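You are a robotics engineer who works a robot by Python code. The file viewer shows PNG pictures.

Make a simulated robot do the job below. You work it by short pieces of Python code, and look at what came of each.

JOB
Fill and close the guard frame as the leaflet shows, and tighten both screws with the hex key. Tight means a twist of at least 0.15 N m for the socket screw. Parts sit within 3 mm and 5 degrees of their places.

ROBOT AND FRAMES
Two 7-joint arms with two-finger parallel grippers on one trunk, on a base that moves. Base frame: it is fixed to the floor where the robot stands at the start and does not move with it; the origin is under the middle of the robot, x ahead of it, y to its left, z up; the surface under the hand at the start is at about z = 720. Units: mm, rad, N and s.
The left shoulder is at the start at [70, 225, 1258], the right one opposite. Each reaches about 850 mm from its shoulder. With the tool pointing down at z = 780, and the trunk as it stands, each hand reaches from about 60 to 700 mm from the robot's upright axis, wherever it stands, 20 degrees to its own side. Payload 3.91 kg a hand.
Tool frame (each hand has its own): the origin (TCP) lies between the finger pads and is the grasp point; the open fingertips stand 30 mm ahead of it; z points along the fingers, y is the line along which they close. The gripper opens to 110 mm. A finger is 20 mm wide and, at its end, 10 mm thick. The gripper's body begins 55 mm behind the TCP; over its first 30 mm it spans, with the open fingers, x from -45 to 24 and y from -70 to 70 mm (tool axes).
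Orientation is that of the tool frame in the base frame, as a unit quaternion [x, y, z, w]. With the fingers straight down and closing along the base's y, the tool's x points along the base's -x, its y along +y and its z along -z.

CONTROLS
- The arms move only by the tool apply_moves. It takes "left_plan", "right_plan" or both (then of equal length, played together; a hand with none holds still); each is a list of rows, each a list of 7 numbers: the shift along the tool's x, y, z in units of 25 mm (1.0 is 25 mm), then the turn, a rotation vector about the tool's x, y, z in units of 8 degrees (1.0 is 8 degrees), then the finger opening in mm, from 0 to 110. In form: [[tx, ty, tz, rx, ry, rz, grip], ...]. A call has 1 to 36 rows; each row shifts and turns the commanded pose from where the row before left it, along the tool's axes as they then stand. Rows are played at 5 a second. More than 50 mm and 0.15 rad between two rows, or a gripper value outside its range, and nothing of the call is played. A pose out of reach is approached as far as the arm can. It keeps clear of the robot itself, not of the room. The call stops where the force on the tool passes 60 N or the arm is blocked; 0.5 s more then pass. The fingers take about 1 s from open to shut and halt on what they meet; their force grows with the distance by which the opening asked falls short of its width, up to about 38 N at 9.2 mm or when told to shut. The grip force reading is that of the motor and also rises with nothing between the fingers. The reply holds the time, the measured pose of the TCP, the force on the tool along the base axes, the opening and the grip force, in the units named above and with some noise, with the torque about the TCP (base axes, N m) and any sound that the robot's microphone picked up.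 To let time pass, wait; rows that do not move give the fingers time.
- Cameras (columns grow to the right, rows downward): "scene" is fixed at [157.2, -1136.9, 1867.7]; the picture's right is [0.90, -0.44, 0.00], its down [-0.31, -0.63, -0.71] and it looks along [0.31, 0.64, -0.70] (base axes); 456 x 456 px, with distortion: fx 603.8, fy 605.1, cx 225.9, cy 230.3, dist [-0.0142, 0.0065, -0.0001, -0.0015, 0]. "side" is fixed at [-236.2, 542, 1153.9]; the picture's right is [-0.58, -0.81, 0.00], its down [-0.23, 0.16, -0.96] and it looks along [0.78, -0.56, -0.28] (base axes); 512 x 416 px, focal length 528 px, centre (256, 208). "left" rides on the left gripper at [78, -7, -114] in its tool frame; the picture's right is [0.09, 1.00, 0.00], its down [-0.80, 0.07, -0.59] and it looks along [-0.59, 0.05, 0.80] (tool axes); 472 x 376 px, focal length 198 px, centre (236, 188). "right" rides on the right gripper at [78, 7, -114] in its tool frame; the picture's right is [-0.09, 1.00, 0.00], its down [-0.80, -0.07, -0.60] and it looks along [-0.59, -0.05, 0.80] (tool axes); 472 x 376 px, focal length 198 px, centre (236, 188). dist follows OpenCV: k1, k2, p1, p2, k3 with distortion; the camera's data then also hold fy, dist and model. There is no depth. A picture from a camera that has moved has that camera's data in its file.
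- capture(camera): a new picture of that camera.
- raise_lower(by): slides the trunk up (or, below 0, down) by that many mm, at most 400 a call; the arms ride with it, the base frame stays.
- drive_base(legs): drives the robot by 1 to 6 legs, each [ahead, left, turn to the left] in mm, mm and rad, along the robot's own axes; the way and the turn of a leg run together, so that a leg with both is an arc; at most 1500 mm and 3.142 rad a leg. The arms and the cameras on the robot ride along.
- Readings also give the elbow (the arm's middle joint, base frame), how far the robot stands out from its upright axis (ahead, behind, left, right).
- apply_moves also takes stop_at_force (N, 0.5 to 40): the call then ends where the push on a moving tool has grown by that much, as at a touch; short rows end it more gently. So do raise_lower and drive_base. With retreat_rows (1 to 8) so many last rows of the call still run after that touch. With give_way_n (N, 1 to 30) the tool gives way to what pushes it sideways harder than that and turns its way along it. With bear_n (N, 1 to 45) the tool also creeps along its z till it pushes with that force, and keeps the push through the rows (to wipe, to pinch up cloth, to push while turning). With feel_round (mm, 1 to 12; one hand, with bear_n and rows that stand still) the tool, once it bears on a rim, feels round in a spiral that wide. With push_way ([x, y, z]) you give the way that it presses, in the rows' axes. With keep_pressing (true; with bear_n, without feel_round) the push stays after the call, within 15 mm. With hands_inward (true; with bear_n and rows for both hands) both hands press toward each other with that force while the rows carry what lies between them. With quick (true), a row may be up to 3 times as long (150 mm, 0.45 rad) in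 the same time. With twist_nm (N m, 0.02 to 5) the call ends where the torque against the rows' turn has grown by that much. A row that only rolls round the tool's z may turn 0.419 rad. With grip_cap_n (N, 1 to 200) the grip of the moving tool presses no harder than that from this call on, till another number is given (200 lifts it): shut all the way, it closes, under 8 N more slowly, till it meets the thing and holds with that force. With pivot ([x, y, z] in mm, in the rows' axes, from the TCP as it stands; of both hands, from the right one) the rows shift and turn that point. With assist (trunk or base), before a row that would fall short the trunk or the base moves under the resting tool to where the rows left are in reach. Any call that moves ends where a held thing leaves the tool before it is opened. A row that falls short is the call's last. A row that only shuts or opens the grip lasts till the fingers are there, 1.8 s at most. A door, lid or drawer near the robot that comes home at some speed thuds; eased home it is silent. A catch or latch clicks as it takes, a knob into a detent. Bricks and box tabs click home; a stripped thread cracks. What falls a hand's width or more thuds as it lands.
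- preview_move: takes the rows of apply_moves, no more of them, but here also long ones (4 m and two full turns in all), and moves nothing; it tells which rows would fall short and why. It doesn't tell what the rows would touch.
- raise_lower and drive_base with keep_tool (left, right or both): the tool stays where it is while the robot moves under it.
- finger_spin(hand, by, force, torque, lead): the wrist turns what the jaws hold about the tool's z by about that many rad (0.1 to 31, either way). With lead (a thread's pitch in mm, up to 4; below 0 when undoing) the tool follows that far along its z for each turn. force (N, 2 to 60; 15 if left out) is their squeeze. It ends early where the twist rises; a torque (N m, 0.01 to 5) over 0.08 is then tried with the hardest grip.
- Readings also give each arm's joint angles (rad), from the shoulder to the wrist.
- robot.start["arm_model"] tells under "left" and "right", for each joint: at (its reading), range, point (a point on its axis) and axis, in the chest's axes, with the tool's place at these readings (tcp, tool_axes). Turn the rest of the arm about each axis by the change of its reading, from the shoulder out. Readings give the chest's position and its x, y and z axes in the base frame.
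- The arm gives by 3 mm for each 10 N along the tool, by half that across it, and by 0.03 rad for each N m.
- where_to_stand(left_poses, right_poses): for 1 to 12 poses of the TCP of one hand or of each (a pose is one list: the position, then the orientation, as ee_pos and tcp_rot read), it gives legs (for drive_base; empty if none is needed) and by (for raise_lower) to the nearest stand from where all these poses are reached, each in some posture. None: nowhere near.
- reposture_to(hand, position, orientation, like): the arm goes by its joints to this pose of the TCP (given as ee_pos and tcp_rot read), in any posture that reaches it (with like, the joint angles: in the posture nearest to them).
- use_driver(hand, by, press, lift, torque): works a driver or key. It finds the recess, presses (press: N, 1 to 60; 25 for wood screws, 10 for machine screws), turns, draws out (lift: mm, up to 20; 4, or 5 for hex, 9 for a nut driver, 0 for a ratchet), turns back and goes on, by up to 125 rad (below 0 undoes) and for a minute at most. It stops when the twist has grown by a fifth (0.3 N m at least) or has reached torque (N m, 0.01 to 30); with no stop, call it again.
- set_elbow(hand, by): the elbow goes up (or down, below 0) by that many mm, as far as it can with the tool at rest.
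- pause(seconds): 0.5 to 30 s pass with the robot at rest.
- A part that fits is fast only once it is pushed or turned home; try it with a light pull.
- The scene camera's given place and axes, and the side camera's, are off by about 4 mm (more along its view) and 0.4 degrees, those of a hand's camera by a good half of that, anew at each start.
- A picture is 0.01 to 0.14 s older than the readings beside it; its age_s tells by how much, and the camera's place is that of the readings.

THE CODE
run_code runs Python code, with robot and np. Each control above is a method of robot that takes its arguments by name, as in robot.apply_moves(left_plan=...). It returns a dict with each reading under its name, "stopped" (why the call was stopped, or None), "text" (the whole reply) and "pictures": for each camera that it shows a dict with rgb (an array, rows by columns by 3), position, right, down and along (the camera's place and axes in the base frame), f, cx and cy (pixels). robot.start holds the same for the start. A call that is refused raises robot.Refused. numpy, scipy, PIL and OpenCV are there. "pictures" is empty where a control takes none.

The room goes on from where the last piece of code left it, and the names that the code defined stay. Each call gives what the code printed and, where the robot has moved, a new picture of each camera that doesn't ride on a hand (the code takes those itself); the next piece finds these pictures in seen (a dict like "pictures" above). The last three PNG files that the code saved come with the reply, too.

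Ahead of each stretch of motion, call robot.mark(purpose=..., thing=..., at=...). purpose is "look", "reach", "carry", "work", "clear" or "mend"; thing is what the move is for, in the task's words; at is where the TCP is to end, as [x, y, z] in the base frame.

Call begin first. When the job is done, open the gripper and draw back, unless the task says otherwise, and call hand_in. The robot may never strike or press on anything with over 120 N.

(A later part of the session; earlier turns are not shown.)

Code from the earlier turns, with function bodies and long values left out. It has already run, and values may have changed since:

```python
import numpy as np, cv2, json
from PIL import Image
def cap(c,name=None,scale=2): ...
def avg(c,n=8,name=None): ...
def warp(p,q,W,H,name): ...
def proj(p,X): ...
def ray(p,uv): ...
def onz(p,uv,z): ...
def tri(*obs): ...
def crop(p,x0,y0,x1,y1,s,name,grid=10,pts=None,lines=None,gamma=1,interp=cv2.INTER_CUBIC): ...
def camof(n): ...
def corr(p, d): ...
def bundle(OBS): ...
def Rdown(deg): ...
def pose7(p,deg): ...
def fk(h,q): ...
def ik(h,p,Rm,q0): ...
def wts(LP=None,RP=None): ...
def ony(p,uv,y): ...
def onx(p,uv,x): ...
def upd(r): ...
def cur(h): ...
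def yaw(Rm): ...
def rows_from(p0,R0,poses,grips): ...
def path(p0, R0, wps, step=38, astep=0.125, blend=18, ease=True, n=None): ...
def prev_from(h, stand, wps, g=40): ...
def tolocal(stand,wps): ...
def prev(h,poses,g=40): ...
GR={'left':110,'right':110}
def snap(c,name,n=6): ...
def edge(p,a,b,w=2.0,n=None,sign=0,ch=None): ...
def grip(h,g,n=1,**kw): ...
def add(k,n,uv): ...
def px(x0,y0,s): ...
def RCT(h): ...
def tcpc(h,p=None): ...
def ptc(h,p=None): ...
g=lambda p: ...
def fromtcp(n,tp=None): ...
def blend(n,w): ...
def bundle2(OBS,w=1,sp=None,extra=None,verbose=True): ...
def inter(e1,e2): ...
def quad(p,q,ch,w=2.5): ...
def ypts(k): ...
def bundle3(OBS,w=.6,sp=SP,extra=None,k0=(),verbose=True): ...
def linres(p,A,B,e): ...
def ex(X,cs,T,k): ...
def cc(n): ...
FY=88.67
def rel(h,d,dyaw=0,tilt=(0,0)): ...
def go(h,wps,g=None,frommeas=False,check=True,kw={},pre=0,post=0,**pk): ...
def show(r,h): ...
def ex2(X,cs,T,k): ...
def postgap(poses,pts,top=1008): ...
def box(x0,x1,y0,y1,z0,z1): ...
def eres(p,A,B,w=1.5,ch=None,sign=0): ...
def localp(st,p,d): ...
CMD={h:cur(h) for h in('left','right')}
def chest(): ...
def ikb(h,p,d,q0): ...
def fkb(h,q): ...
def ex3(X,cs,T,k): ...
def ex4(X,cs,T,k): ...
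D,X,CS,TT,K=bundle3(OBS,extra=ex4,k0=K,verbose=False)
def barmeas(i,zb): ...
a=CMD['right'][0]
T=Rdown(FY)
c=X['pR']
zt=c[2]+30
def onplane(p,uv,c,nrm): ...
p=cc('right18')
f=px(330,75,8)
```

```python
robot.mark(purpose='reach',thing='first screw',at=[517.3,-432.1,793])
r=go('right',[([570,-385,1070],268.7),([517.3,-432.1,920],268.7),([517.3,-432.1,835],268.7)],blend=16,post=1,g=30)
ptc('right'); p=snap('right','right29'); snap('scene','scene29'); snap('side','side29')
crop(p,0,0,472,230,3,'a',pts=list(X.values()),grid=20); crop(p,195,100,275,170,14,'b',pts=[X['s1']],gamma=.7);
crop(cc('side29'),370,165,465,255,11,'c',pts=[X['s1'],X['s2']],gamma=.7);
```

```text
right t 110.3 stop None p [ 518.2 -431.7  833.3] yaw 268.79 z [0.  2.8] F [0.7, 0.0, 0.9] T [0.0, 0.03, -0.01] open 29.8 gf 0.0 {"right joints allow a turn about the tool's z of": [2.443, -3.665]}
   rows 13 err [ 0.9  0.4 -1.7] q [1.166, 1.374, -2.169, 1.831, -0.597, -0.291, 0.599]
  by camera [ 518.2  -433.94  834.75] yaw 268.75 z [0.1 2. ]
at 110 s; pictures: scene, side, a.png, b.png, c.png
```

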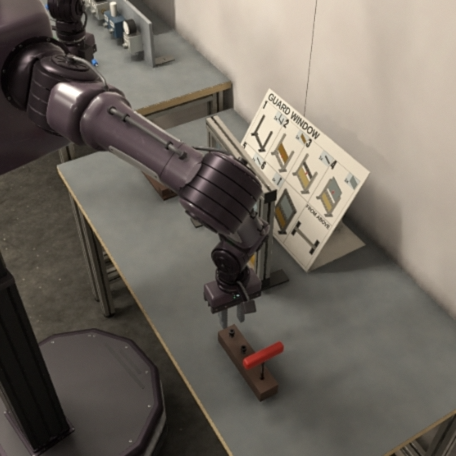

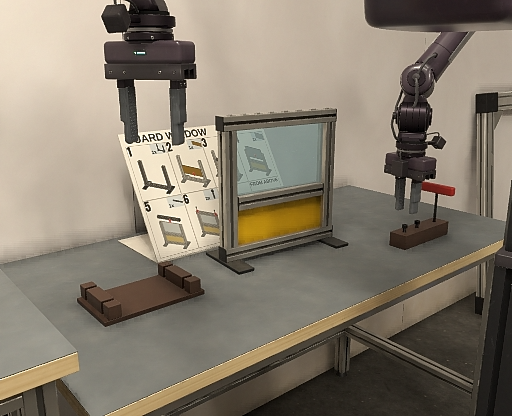

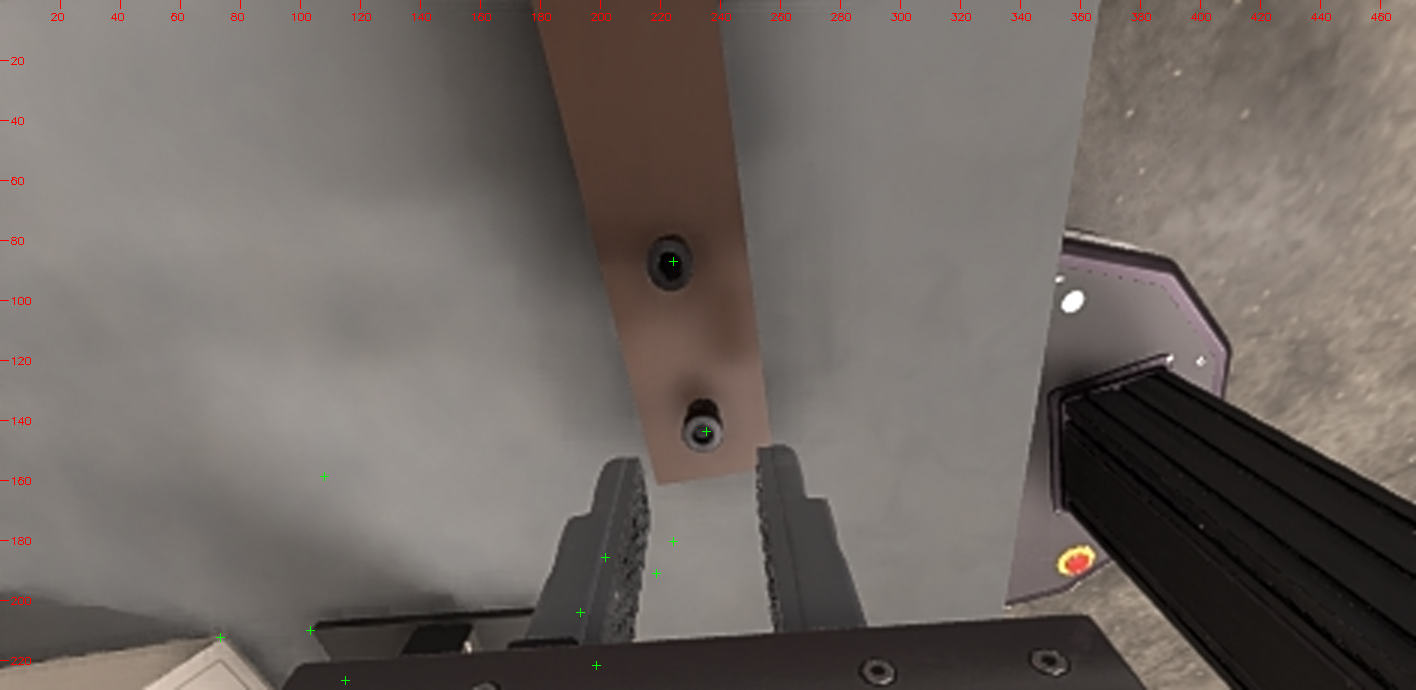

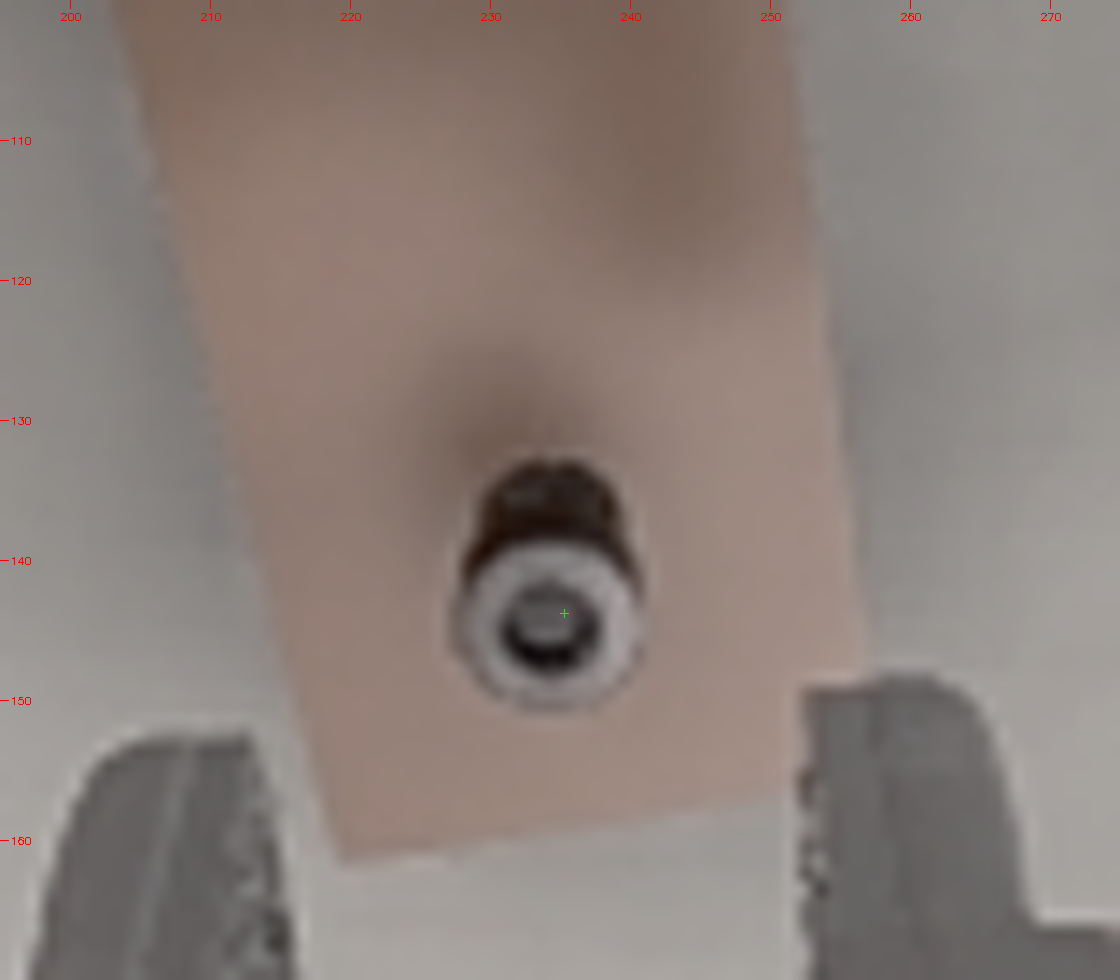

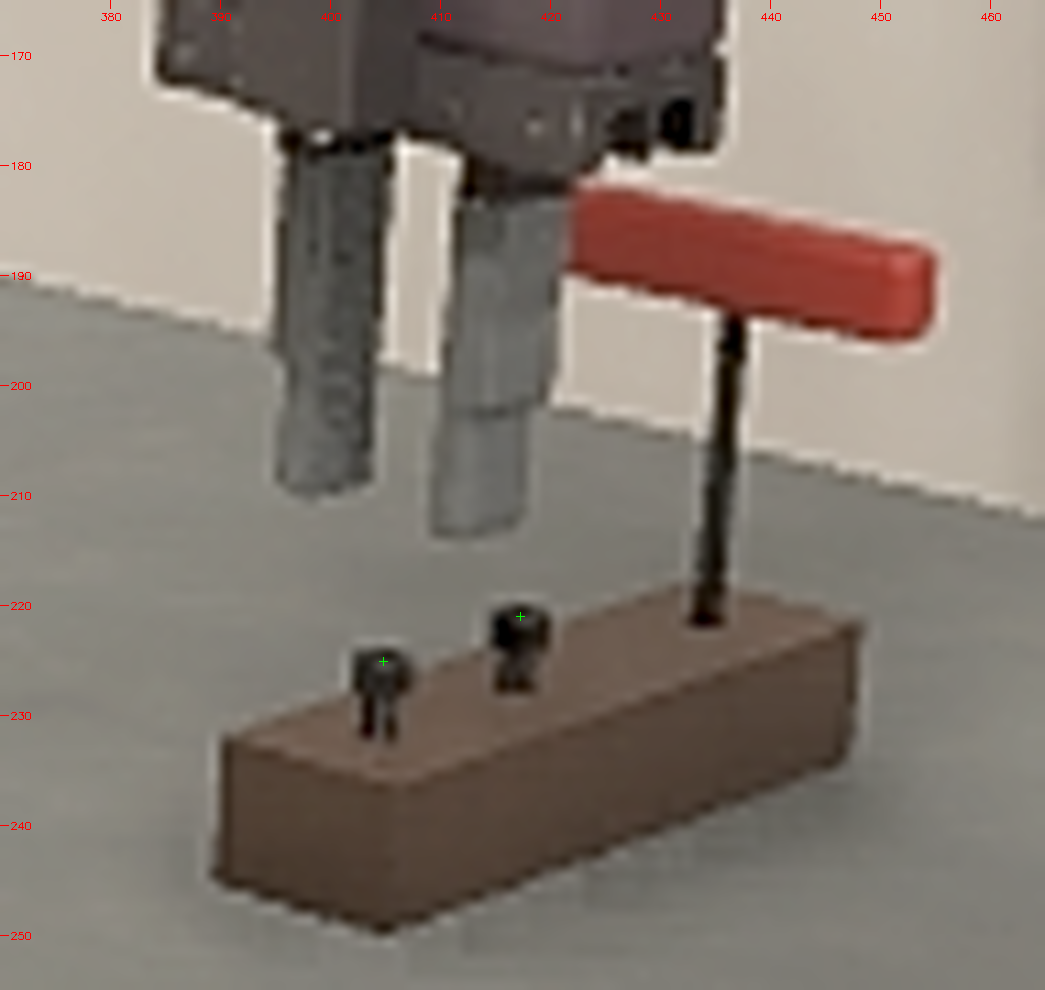

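```python
n='right29'; p=cc(n); a,Rm=blend(n,.6)
s1=onz(p,(234.2,144.6),771.3); s2=onz(p,(223.4,87.9),771.3); print(s1,s2,Rm.T@(s1-a))
add('s1',n,(234.2,144.6)); add('s2',n,(223.4,87.9))
# fingertip corners as a check of the camera's mount
for uv in ((212.9,152.4),(252.2,149.1)): print('tip',Rm.T@(onplane(p,uv,a+Rm@[0,0,30],Rm[:,2])-a))
r=go('right',[([517.5,-432.0,793.5],268.7)],step=20,post=1,g=24)
ptc('right'); p=snap('right','right30'); snap('side','side30'); snap('scene','scene30')
a,Rm=blend('right30',.6)
crop(p,195,125,275,195,14,'b',pts=[a+Rm@[0,0,a[2]-771.3]],gamma=.7);
crop(cc('side30'),370,165,465,255,11,'c',pts=[X['s1'],X['s2']],gamma=.7);
```

```text
[ 518.2  -431.62  771.3 ] [ 521.31 -481.53  771.3 ] [-0.82  0.02 62.58]
tip [  8.45 -16.05  30.  ]
tip [ 8.6  15.54 30.  ]
right t 111.5 stop None p [ 517.5 -433.   791.7] yaw 268.79 z [-2.8  2.9] F [0.0, 0.8, -0.1] T [0.04, 0.03, 0.0] open 23.6 gf 0.2 {"right joints allow a turn about the tool's z of": [2.443, -3.665]}
   rows 5 err [ 0.  -1.  -1.8] q [1.065, 1.248, -2.18, 1.695, -0.485, -0.262, 0.616]
  by camera [ 517.94 -433.82  792.56] yaw 268.69 z [-1.2  2.2]
at 111 s; pictures: scene, side, b.png, c.png
```

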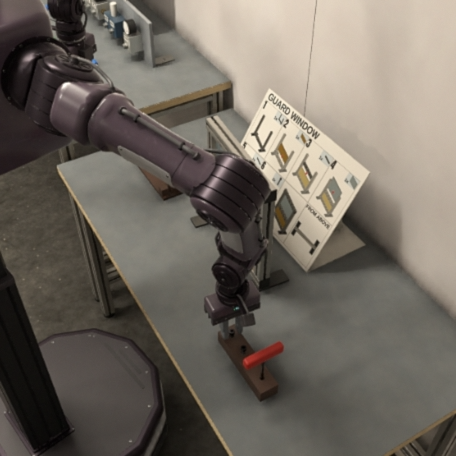

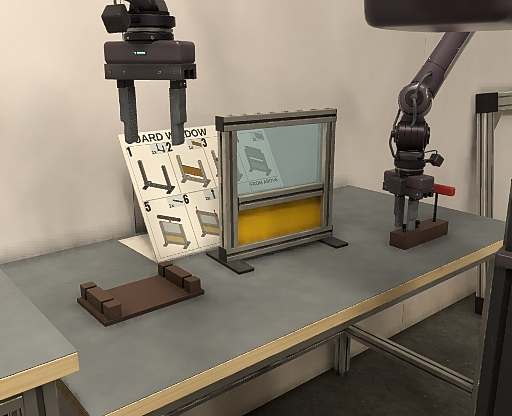

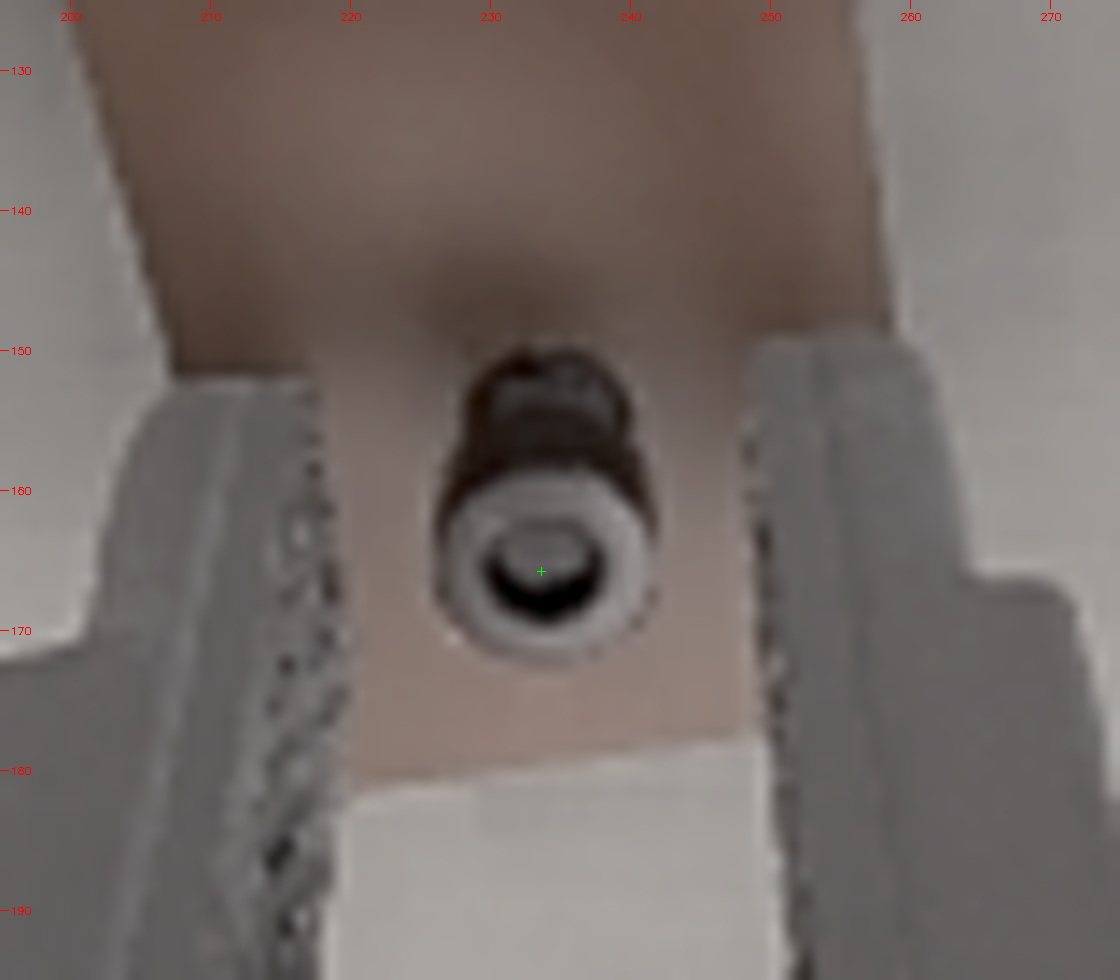

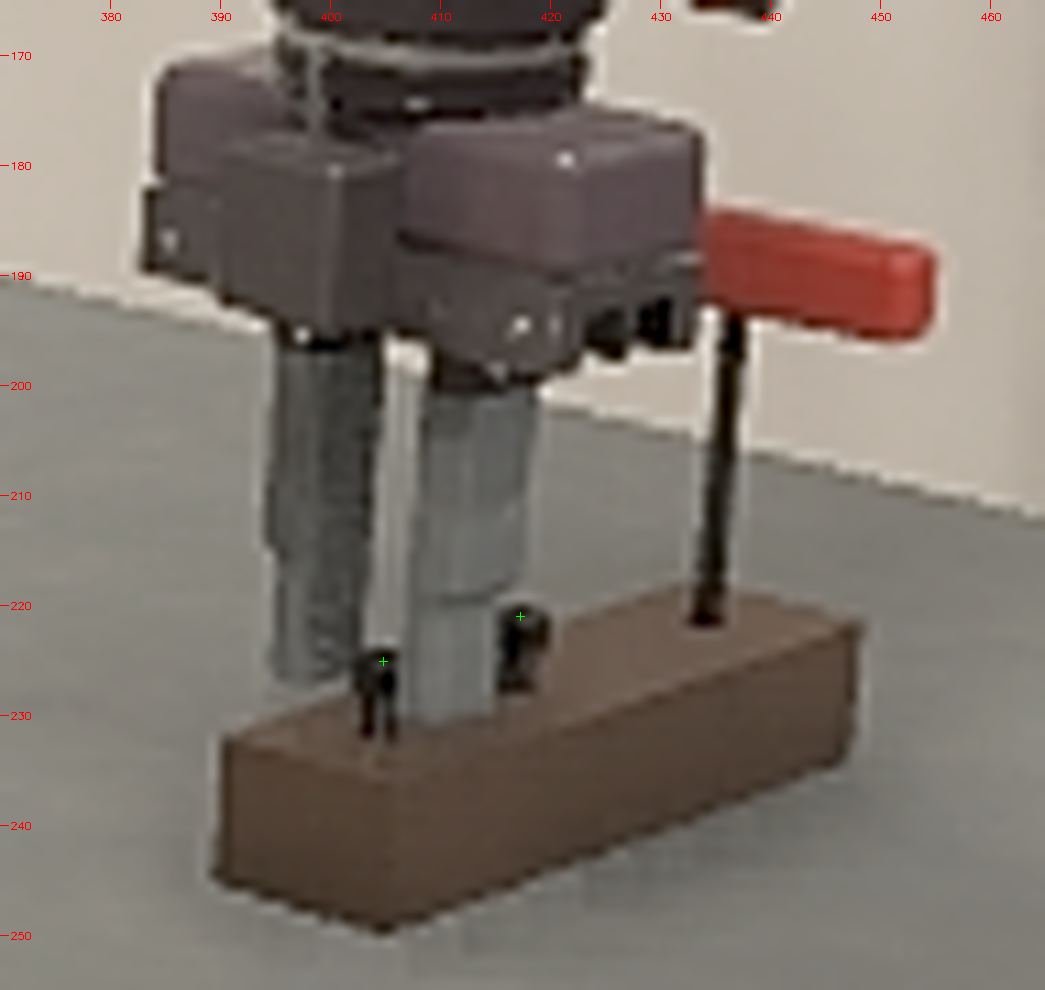

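```python
r=grip('right',0); snap('right','right31')
assert 9<r['right_opening']<14
robot.mark(purpose='carry',thing='first screw',at=[662.8,-306.3,1075])
a=CMD['right'][0]
r=go('right',[([a[0],a[1]-.5,845],268.7)],step=12)
ptc('right'); p=snap('right','right32'); snap('side','side32'); snap('scene','scene32')
a,Rm=blend('right32',.6)
Image.fromarray(np.hstack([crop(cc('right31'),205,125,265,185,12,None,gamma=.7),crop(p,205,125,265,185,12,None,pts=[a+Rm@[0,0,21],a+Rm@[4,0,69]],gamma=.7)])).save('b.png')
crop(cc('side32'),380,175,445,245,14,'c',pts=[a+Rm@[0,0,21],a+Rm@[0,0,69]],gamma=.7);
crop(cc('scene32'),205,290,265,360,14,'a',pts=[a+Rm@[0,0,21],a+Rm@[0,0,69]],gamma=.7);
```

```text
right t 112.2 stop None p [ 517.6 -432.6  792.1] yaw 268.79 z [-2.8  2.9] F [0.1, 0.3, 0.4] T [-0.02, 0.0, -0.01] open 12.4 gf 37.8 {'left_mean force': [0.05, -0.1, 0.02], 'right_mean force': [0.02, -0.24, 0.21], "right joints allow a turn about the tool's z of": [2.443, -3.665]}
right t 113.8 stop None p [ 517.5 -433.9  844. ] yaw 268.79 z [-2.8  2.9] F [-0.4, -0.5, -0.6] T [0.01, 0.0, 0.01] open 12.4 gf 37.5 {"right joints allow a turn about the tool's z of": [2.443, -3.665]}
   rows 6 err [ 0.  -1.4 -1. ] q [1.157, 1.405, -2.124, 1.855, -0.637, -0.295, 0.593]
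  by camera [ 517.6  -432.9   845.33] yaw 268.73 z [-1.9  3.2]
at 114 s; pictures: scene, side, b.png, c.png, a.png
```

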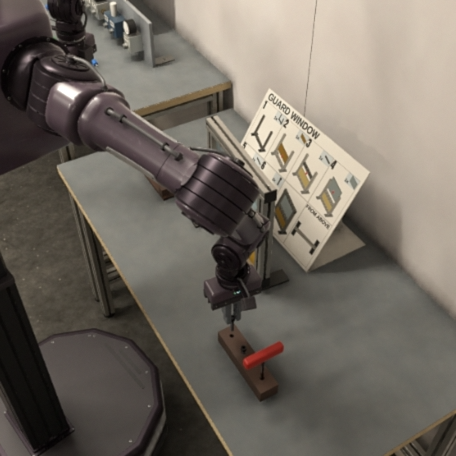

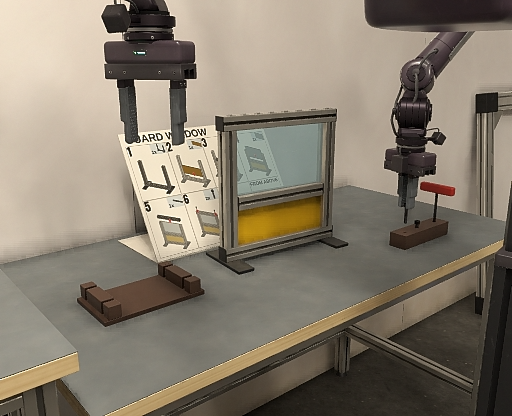

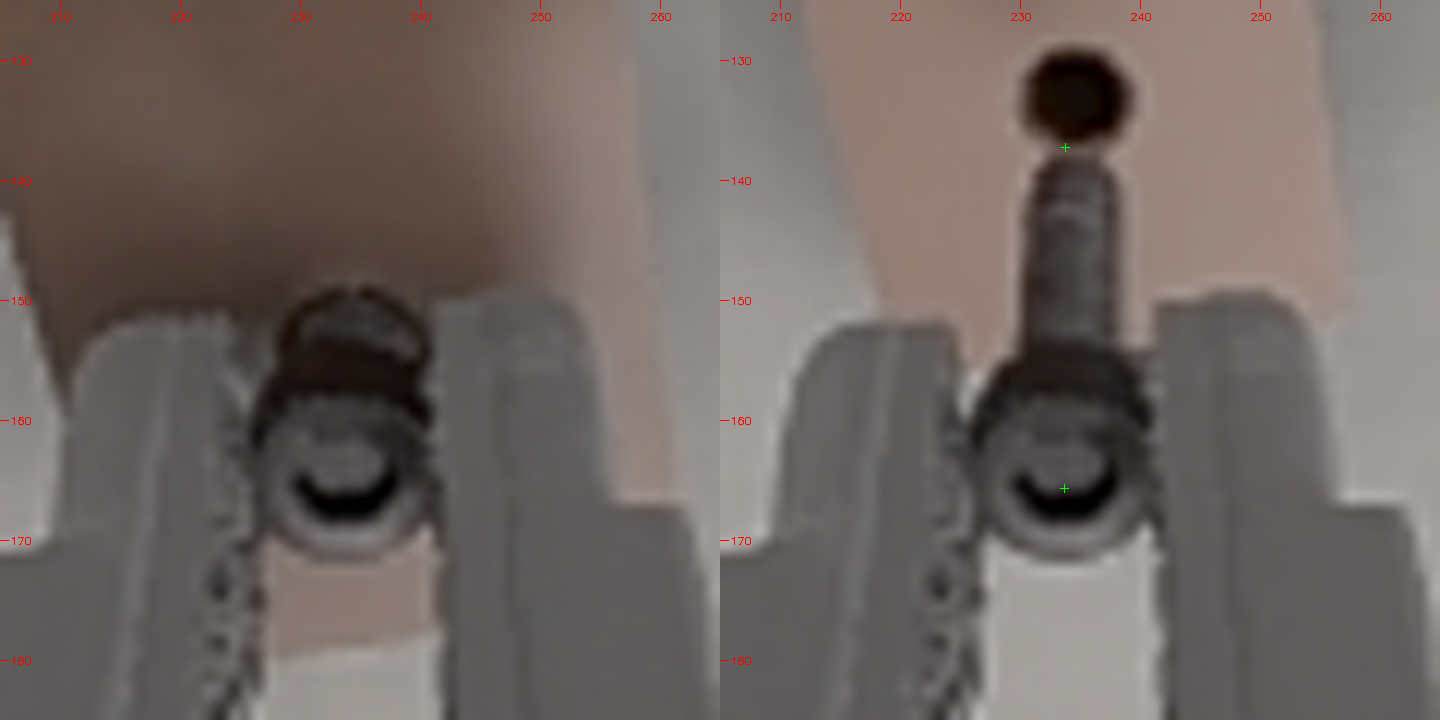

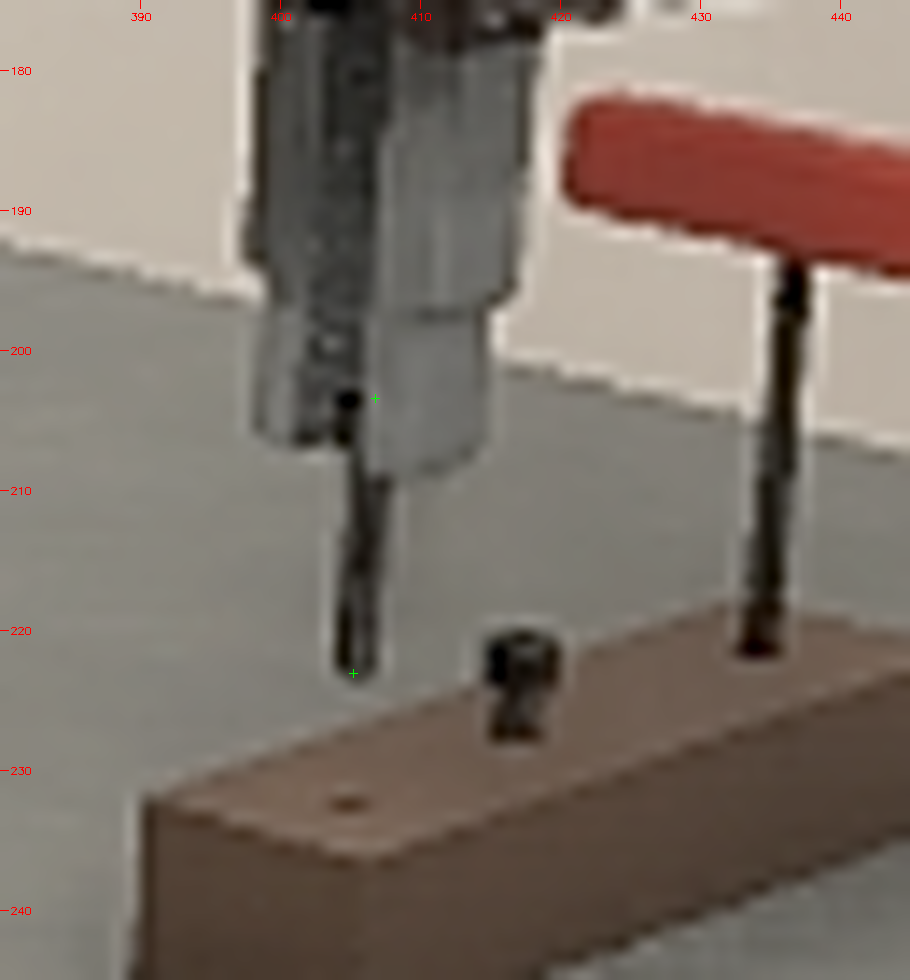

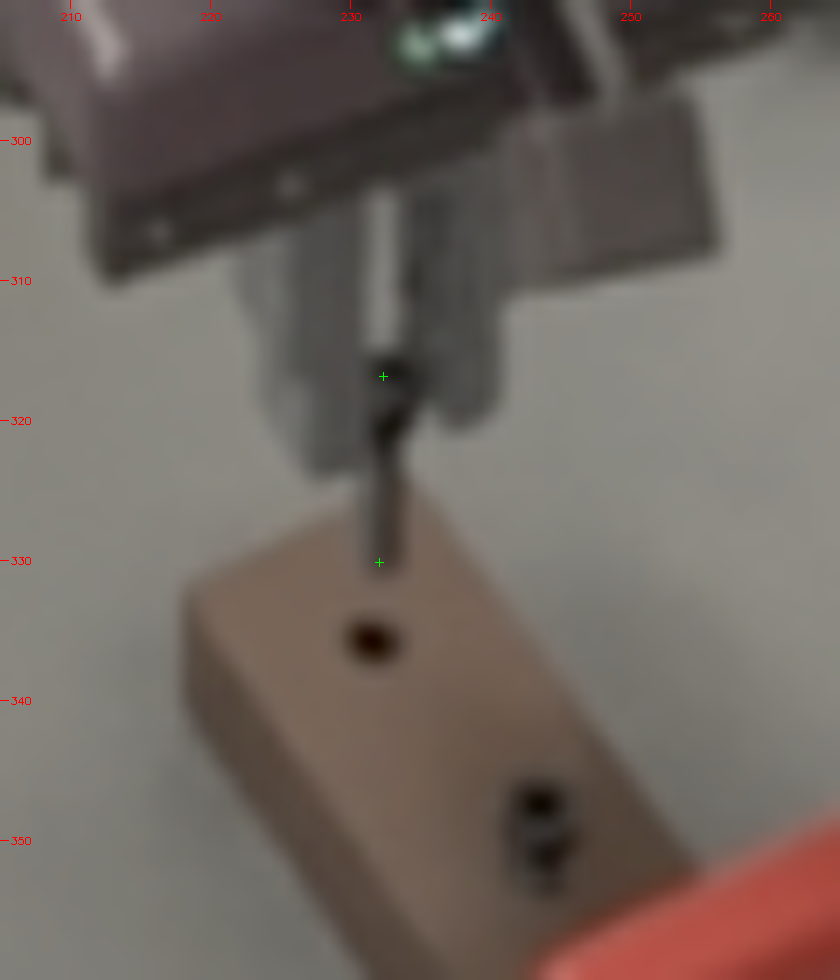

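```python
r=go('right',[([590,-370,1100],268.7),([661.6,-306.0,1134],268.7),([661.6,-306.0,1112],268.7)],blend=8,post=2)
def circ(c,rad,n=24,Rm=np.eye(3)):
    t=np.linspace(0,2*np.pi,n+1); Q=np.array(c)+np.c_[rad*np.cos(t),rad*np.sin(t),0*t]@Rm.T; return list(zip(Q[:-1],Q[1:]))
def screwlook(i,k):
    ptc('right'); p=snap('right','right'+i); snap('side','side'+i); snap('scene','scene'+i)
    a,Rm=blend('right'+i,.6)
    Image.fromarray(np.hstack([crop(p,205,110,265,180,12,None,gamma=.8,grid=5),crop(p,205,110,265,180,12,None,pts=[a+Rm@[0,0,21],a+Rm@[4,0,69]],lines=circ(a+Rm@[0,0,a[2]-1029.4],4.2),gamma=.8,grid=5)])).save('a.png')
    u,v=proj(cc('side'+i),X[k]+[0,0,45]).astype(int); A=crop(cc('side'+i),u-25,v-25,u+25,v+25,14,None,pts=[X[k]+[0,0,30],X[k]+[0,0,60]],gamma=.8)
    u,v=proj(cc('scene'+i),X[k]+[0,0,45]).astype(int); B=crop(cc('scene'+i),u-25,v-25,u+25,v+25,14,None,pts=[X[k]+[0,0,30],X[k]+[0,0,60]],gamma=.8)
    Image.fromarray(np.hstack([A,B])).save('b.png')
screwlook('33','pR')
```

```text
right t 117.4 stop None p [ 662.3 -306.5 1111.8] yaw 268.79 z [-2.8  2.9] F [-0.3, -0.3, 0.5] T [-0.05, 0.01, 0.02] open 12.4 gf 38.2 {'left_mean force': [0.23, 0.18, -0.06], 'right_mean force': [-0.25, -0.1, -0.73], "right joints allow a turn about the tool's z of": [1.92, -4.014]}
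   rows 15 err [ 0.7 -0.5 -0.2] q [2.133, 1.065, -2.236, 1.943, -1.321, 0.185, 1.086]
  by camera [ 661.81 -306.51 1111.26] yaw 268.74 z [-2.7  2.3]
at 117 s; pictures: scene, side, a.png, b.png
```

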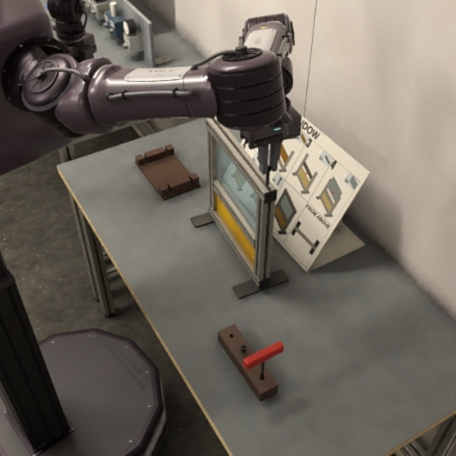

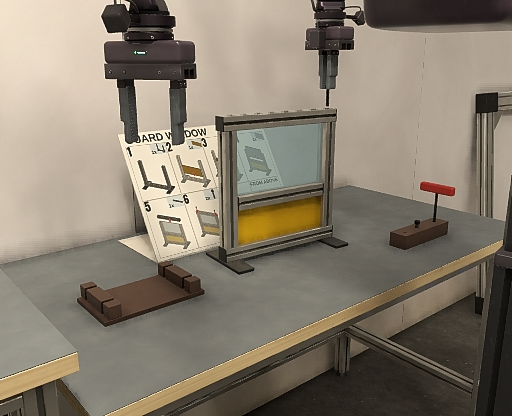

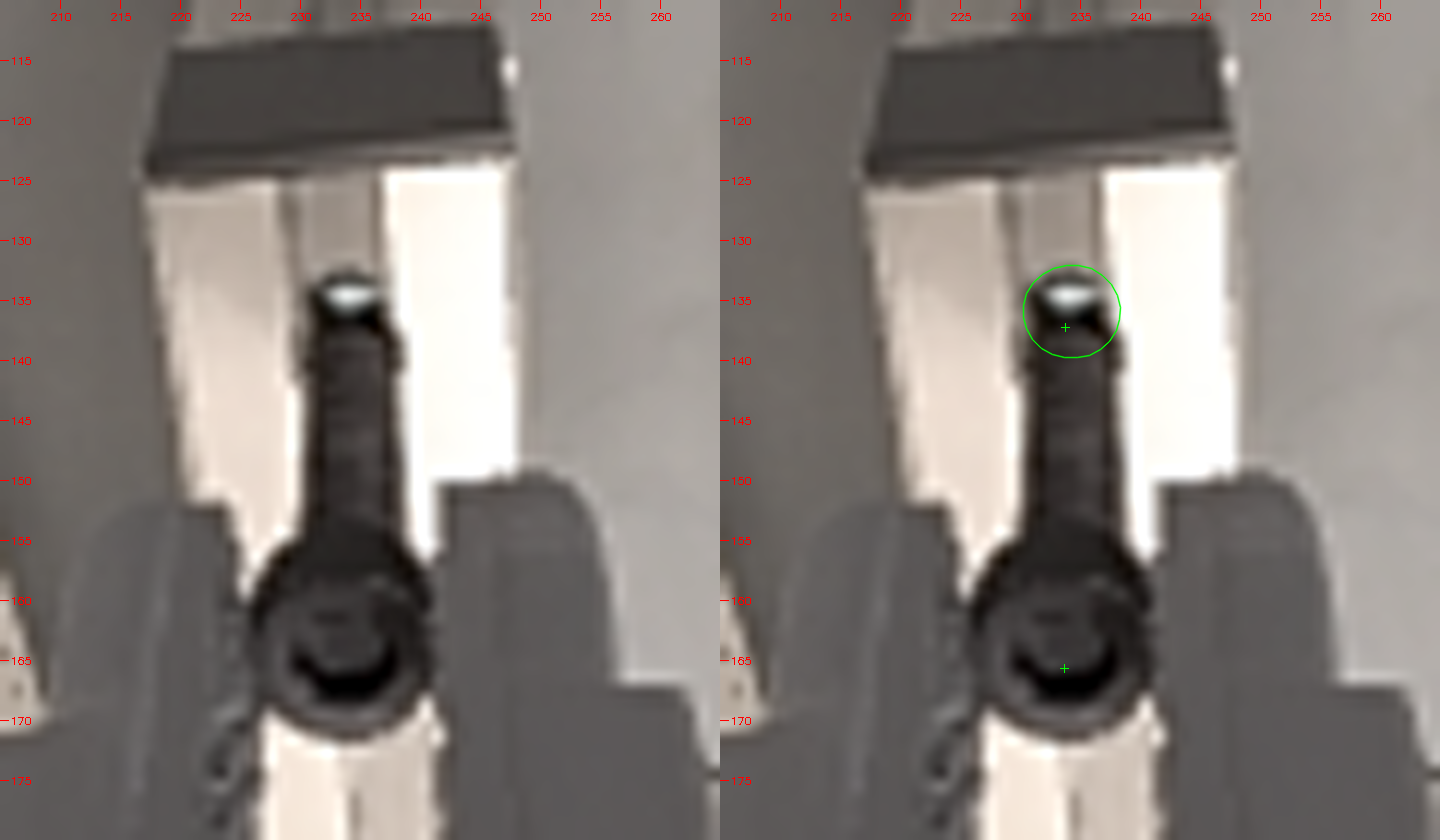

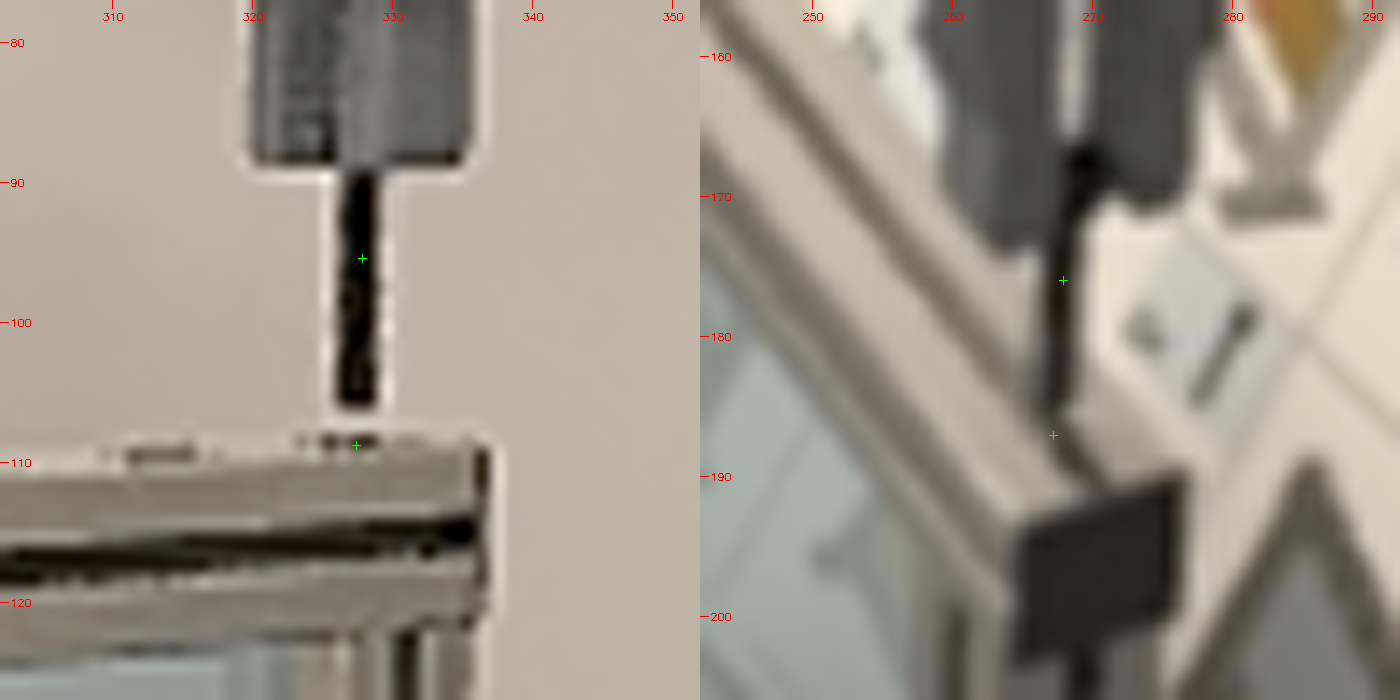

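```python
r=go('right',[rel('right',[.2,.1,-3]),rel('right',[.2,.1,-44])],n=14,ease=False,blend=0,kw=dict(stop_at_force=4))
screwlook('34','pR')
```

```text
right t 120.7 stop stopped in row 14 (right hand): the force on the tool changed by as much as was asked; the commanded pose now lies on the row's line, as far along as the tool got p [ 661.4 -306.2 1073.7] yaw 268.79 z [-1.4  1.4] F [-0.9, -1.2, 0.3] T [-0.08, -0.02, -0.01] open 11.8 gf 38.1 {"right joints allow a turn about the tool's z of": [1.92, -4.014]}
   rows 14 err [-0.4 -0.3  0. ] q [2.035, 1.052, -2.251, 1.92, -1.239, 0.12, 1.082]
  by camera [ 662.61 -306.18 1073.19] yaw 268.74 z [-0.8 -0.1]
at 121 s; pictures: scene, side, a.png, b.png
```

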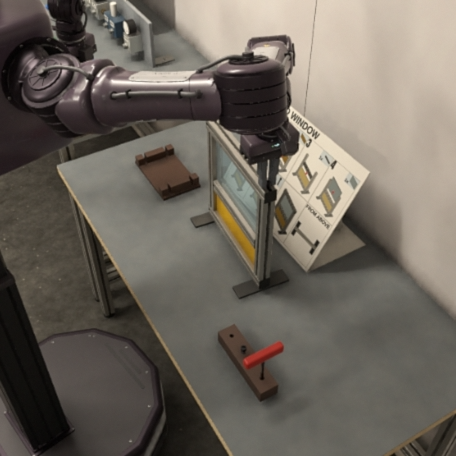

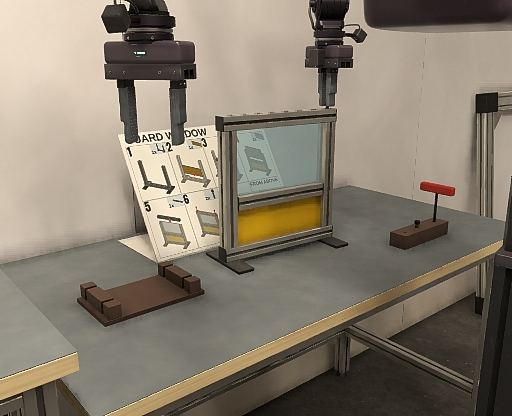

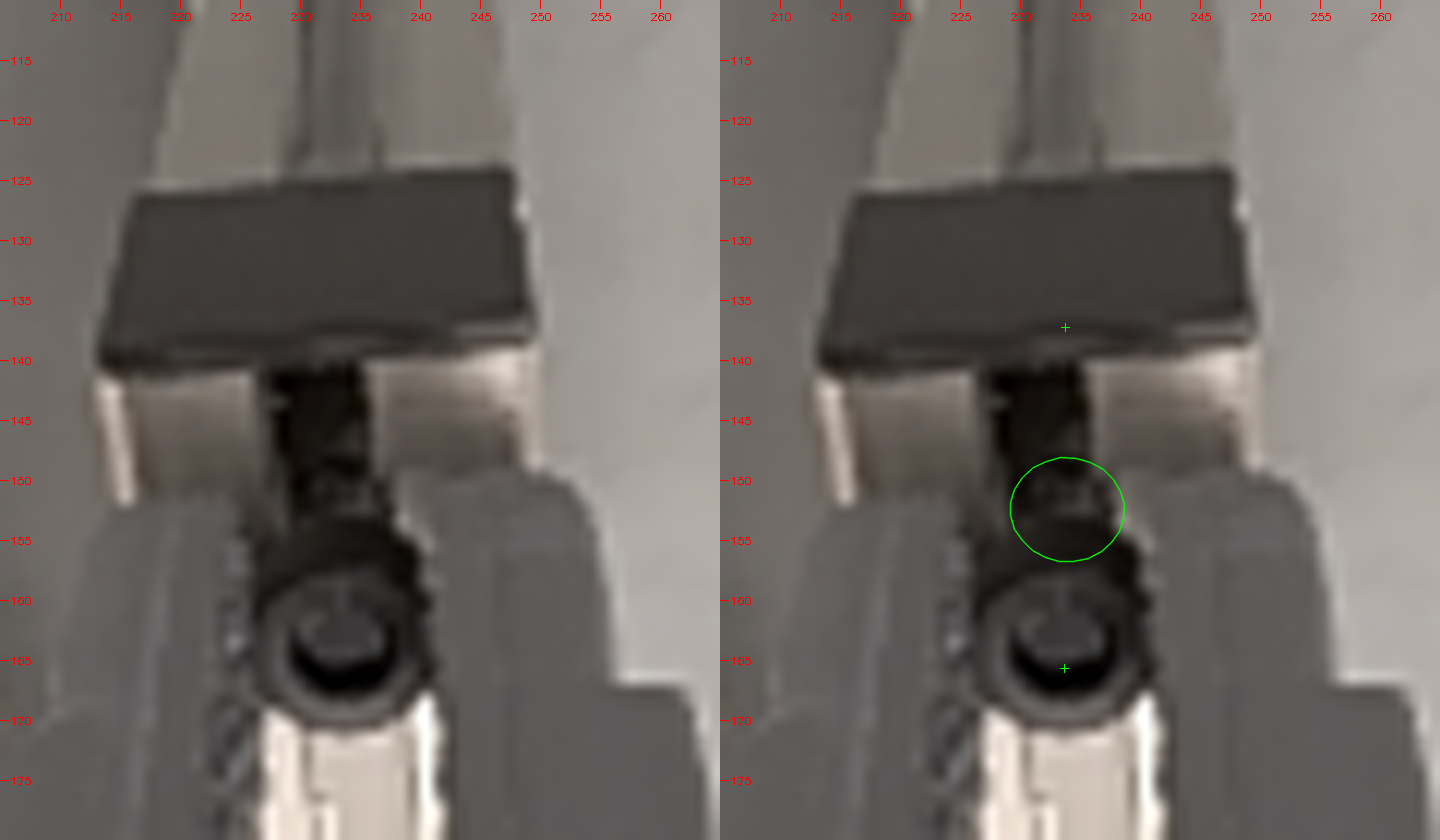

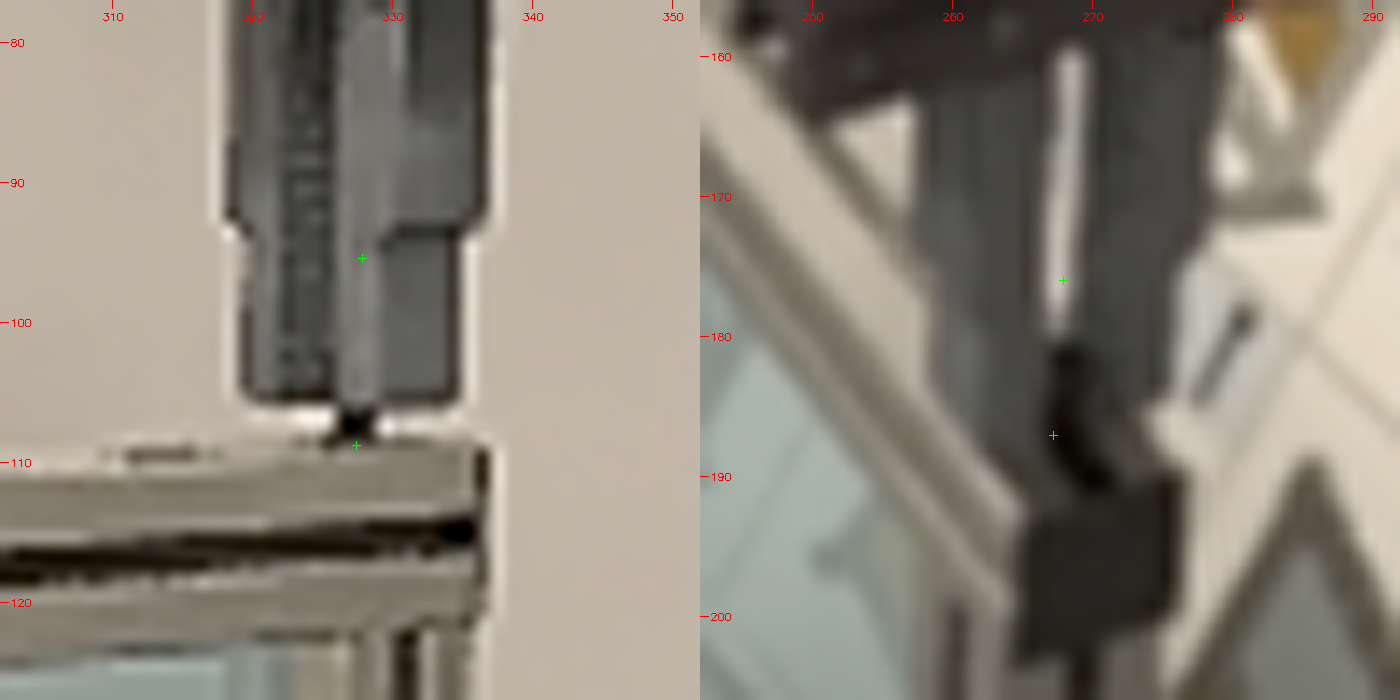

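```python
robot.mark(purpose='work',thing='first screw',at=[662,-306.2,1071])
r=upd(robot.finger_spin(hand='right',by=12.6,lead=1.25,force=15)); print(r['text']); show(r,'right')
CMD['right']=cur('right'); GR['right']=r['right_opening']
screwlook('35','pR')
```

```text
time_s: 173.9
left_ee_pos: [424.4, 236.5, 1069.1]
left_tcp_rot: [0.457, 0.89, 0.0, 0.0]
left_wrist_force: [0.2, 0.4, 0.9]
left_mean force: [0.01, 0.07, -0.1]
left_torque: [0.0, -0.01, -0.03]
left_opening: 59.8
left_grip_force: 0.0
left_joint angles: [2.049, 1.218, -2.241, 2.297, -1.3, -0.024, 1.393]
left_elbow: [209.3, 413.9, 1411.0]
right_ee_pos: [662.1, -308.7, 1069.5]
right_tcp_rot: [-0.385, 0.923, 0.001, -0.001]
right_wrist_force: [0.7, -0.2, -0.1]
right_mean force: [0.33, 0.53, -0.58]
right_torque: [-0.01, 0.01, 0.01]
right_opening: 20.5
right_grip_force: 0.1
right_joint angles: [1.59, 1.141, -1.698, 1.88, -1.461, -0.026, 1.77]
right_elbow: [487.6, -536.0, 1366.4]
trunk travel left (down, up): [-863.0, 77.0]
robot x, y, heading: [160.7, -114.9, 0.249]
stands out: [494.0, 265.0, 575.0, 560.0]
chest position: [164.0, -114.7, 1367.2]
chest axes: [[0.9684, 0.2492, -0.0033], [-0.2492, 0.9684, 0.0001], [0.0033, 0.0007, 1.0]]
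fingers rolled: 12.601
strokes: 12
right t 173.9 stop None p [ 662.1 -308.7 1069.5] yaw 225.28 z [-2.6  1.1] F [0.7, -0.2, -0.1] T [-0.01, 0.01, 0.01] open 20.5 gf 0.1 {'left_mean force': [0.01, 0.07, -0.1], 'right_mean force': [0.33, 0.53, -0.58], 'fingers rolled': 12.601, 'strokes': 12}
  by camera [ 662.29 -308.49 1070.74] yaw 225.15 z [-2.   1.1]
at 174 s; pictures: scene, side, a.png, b.png
```

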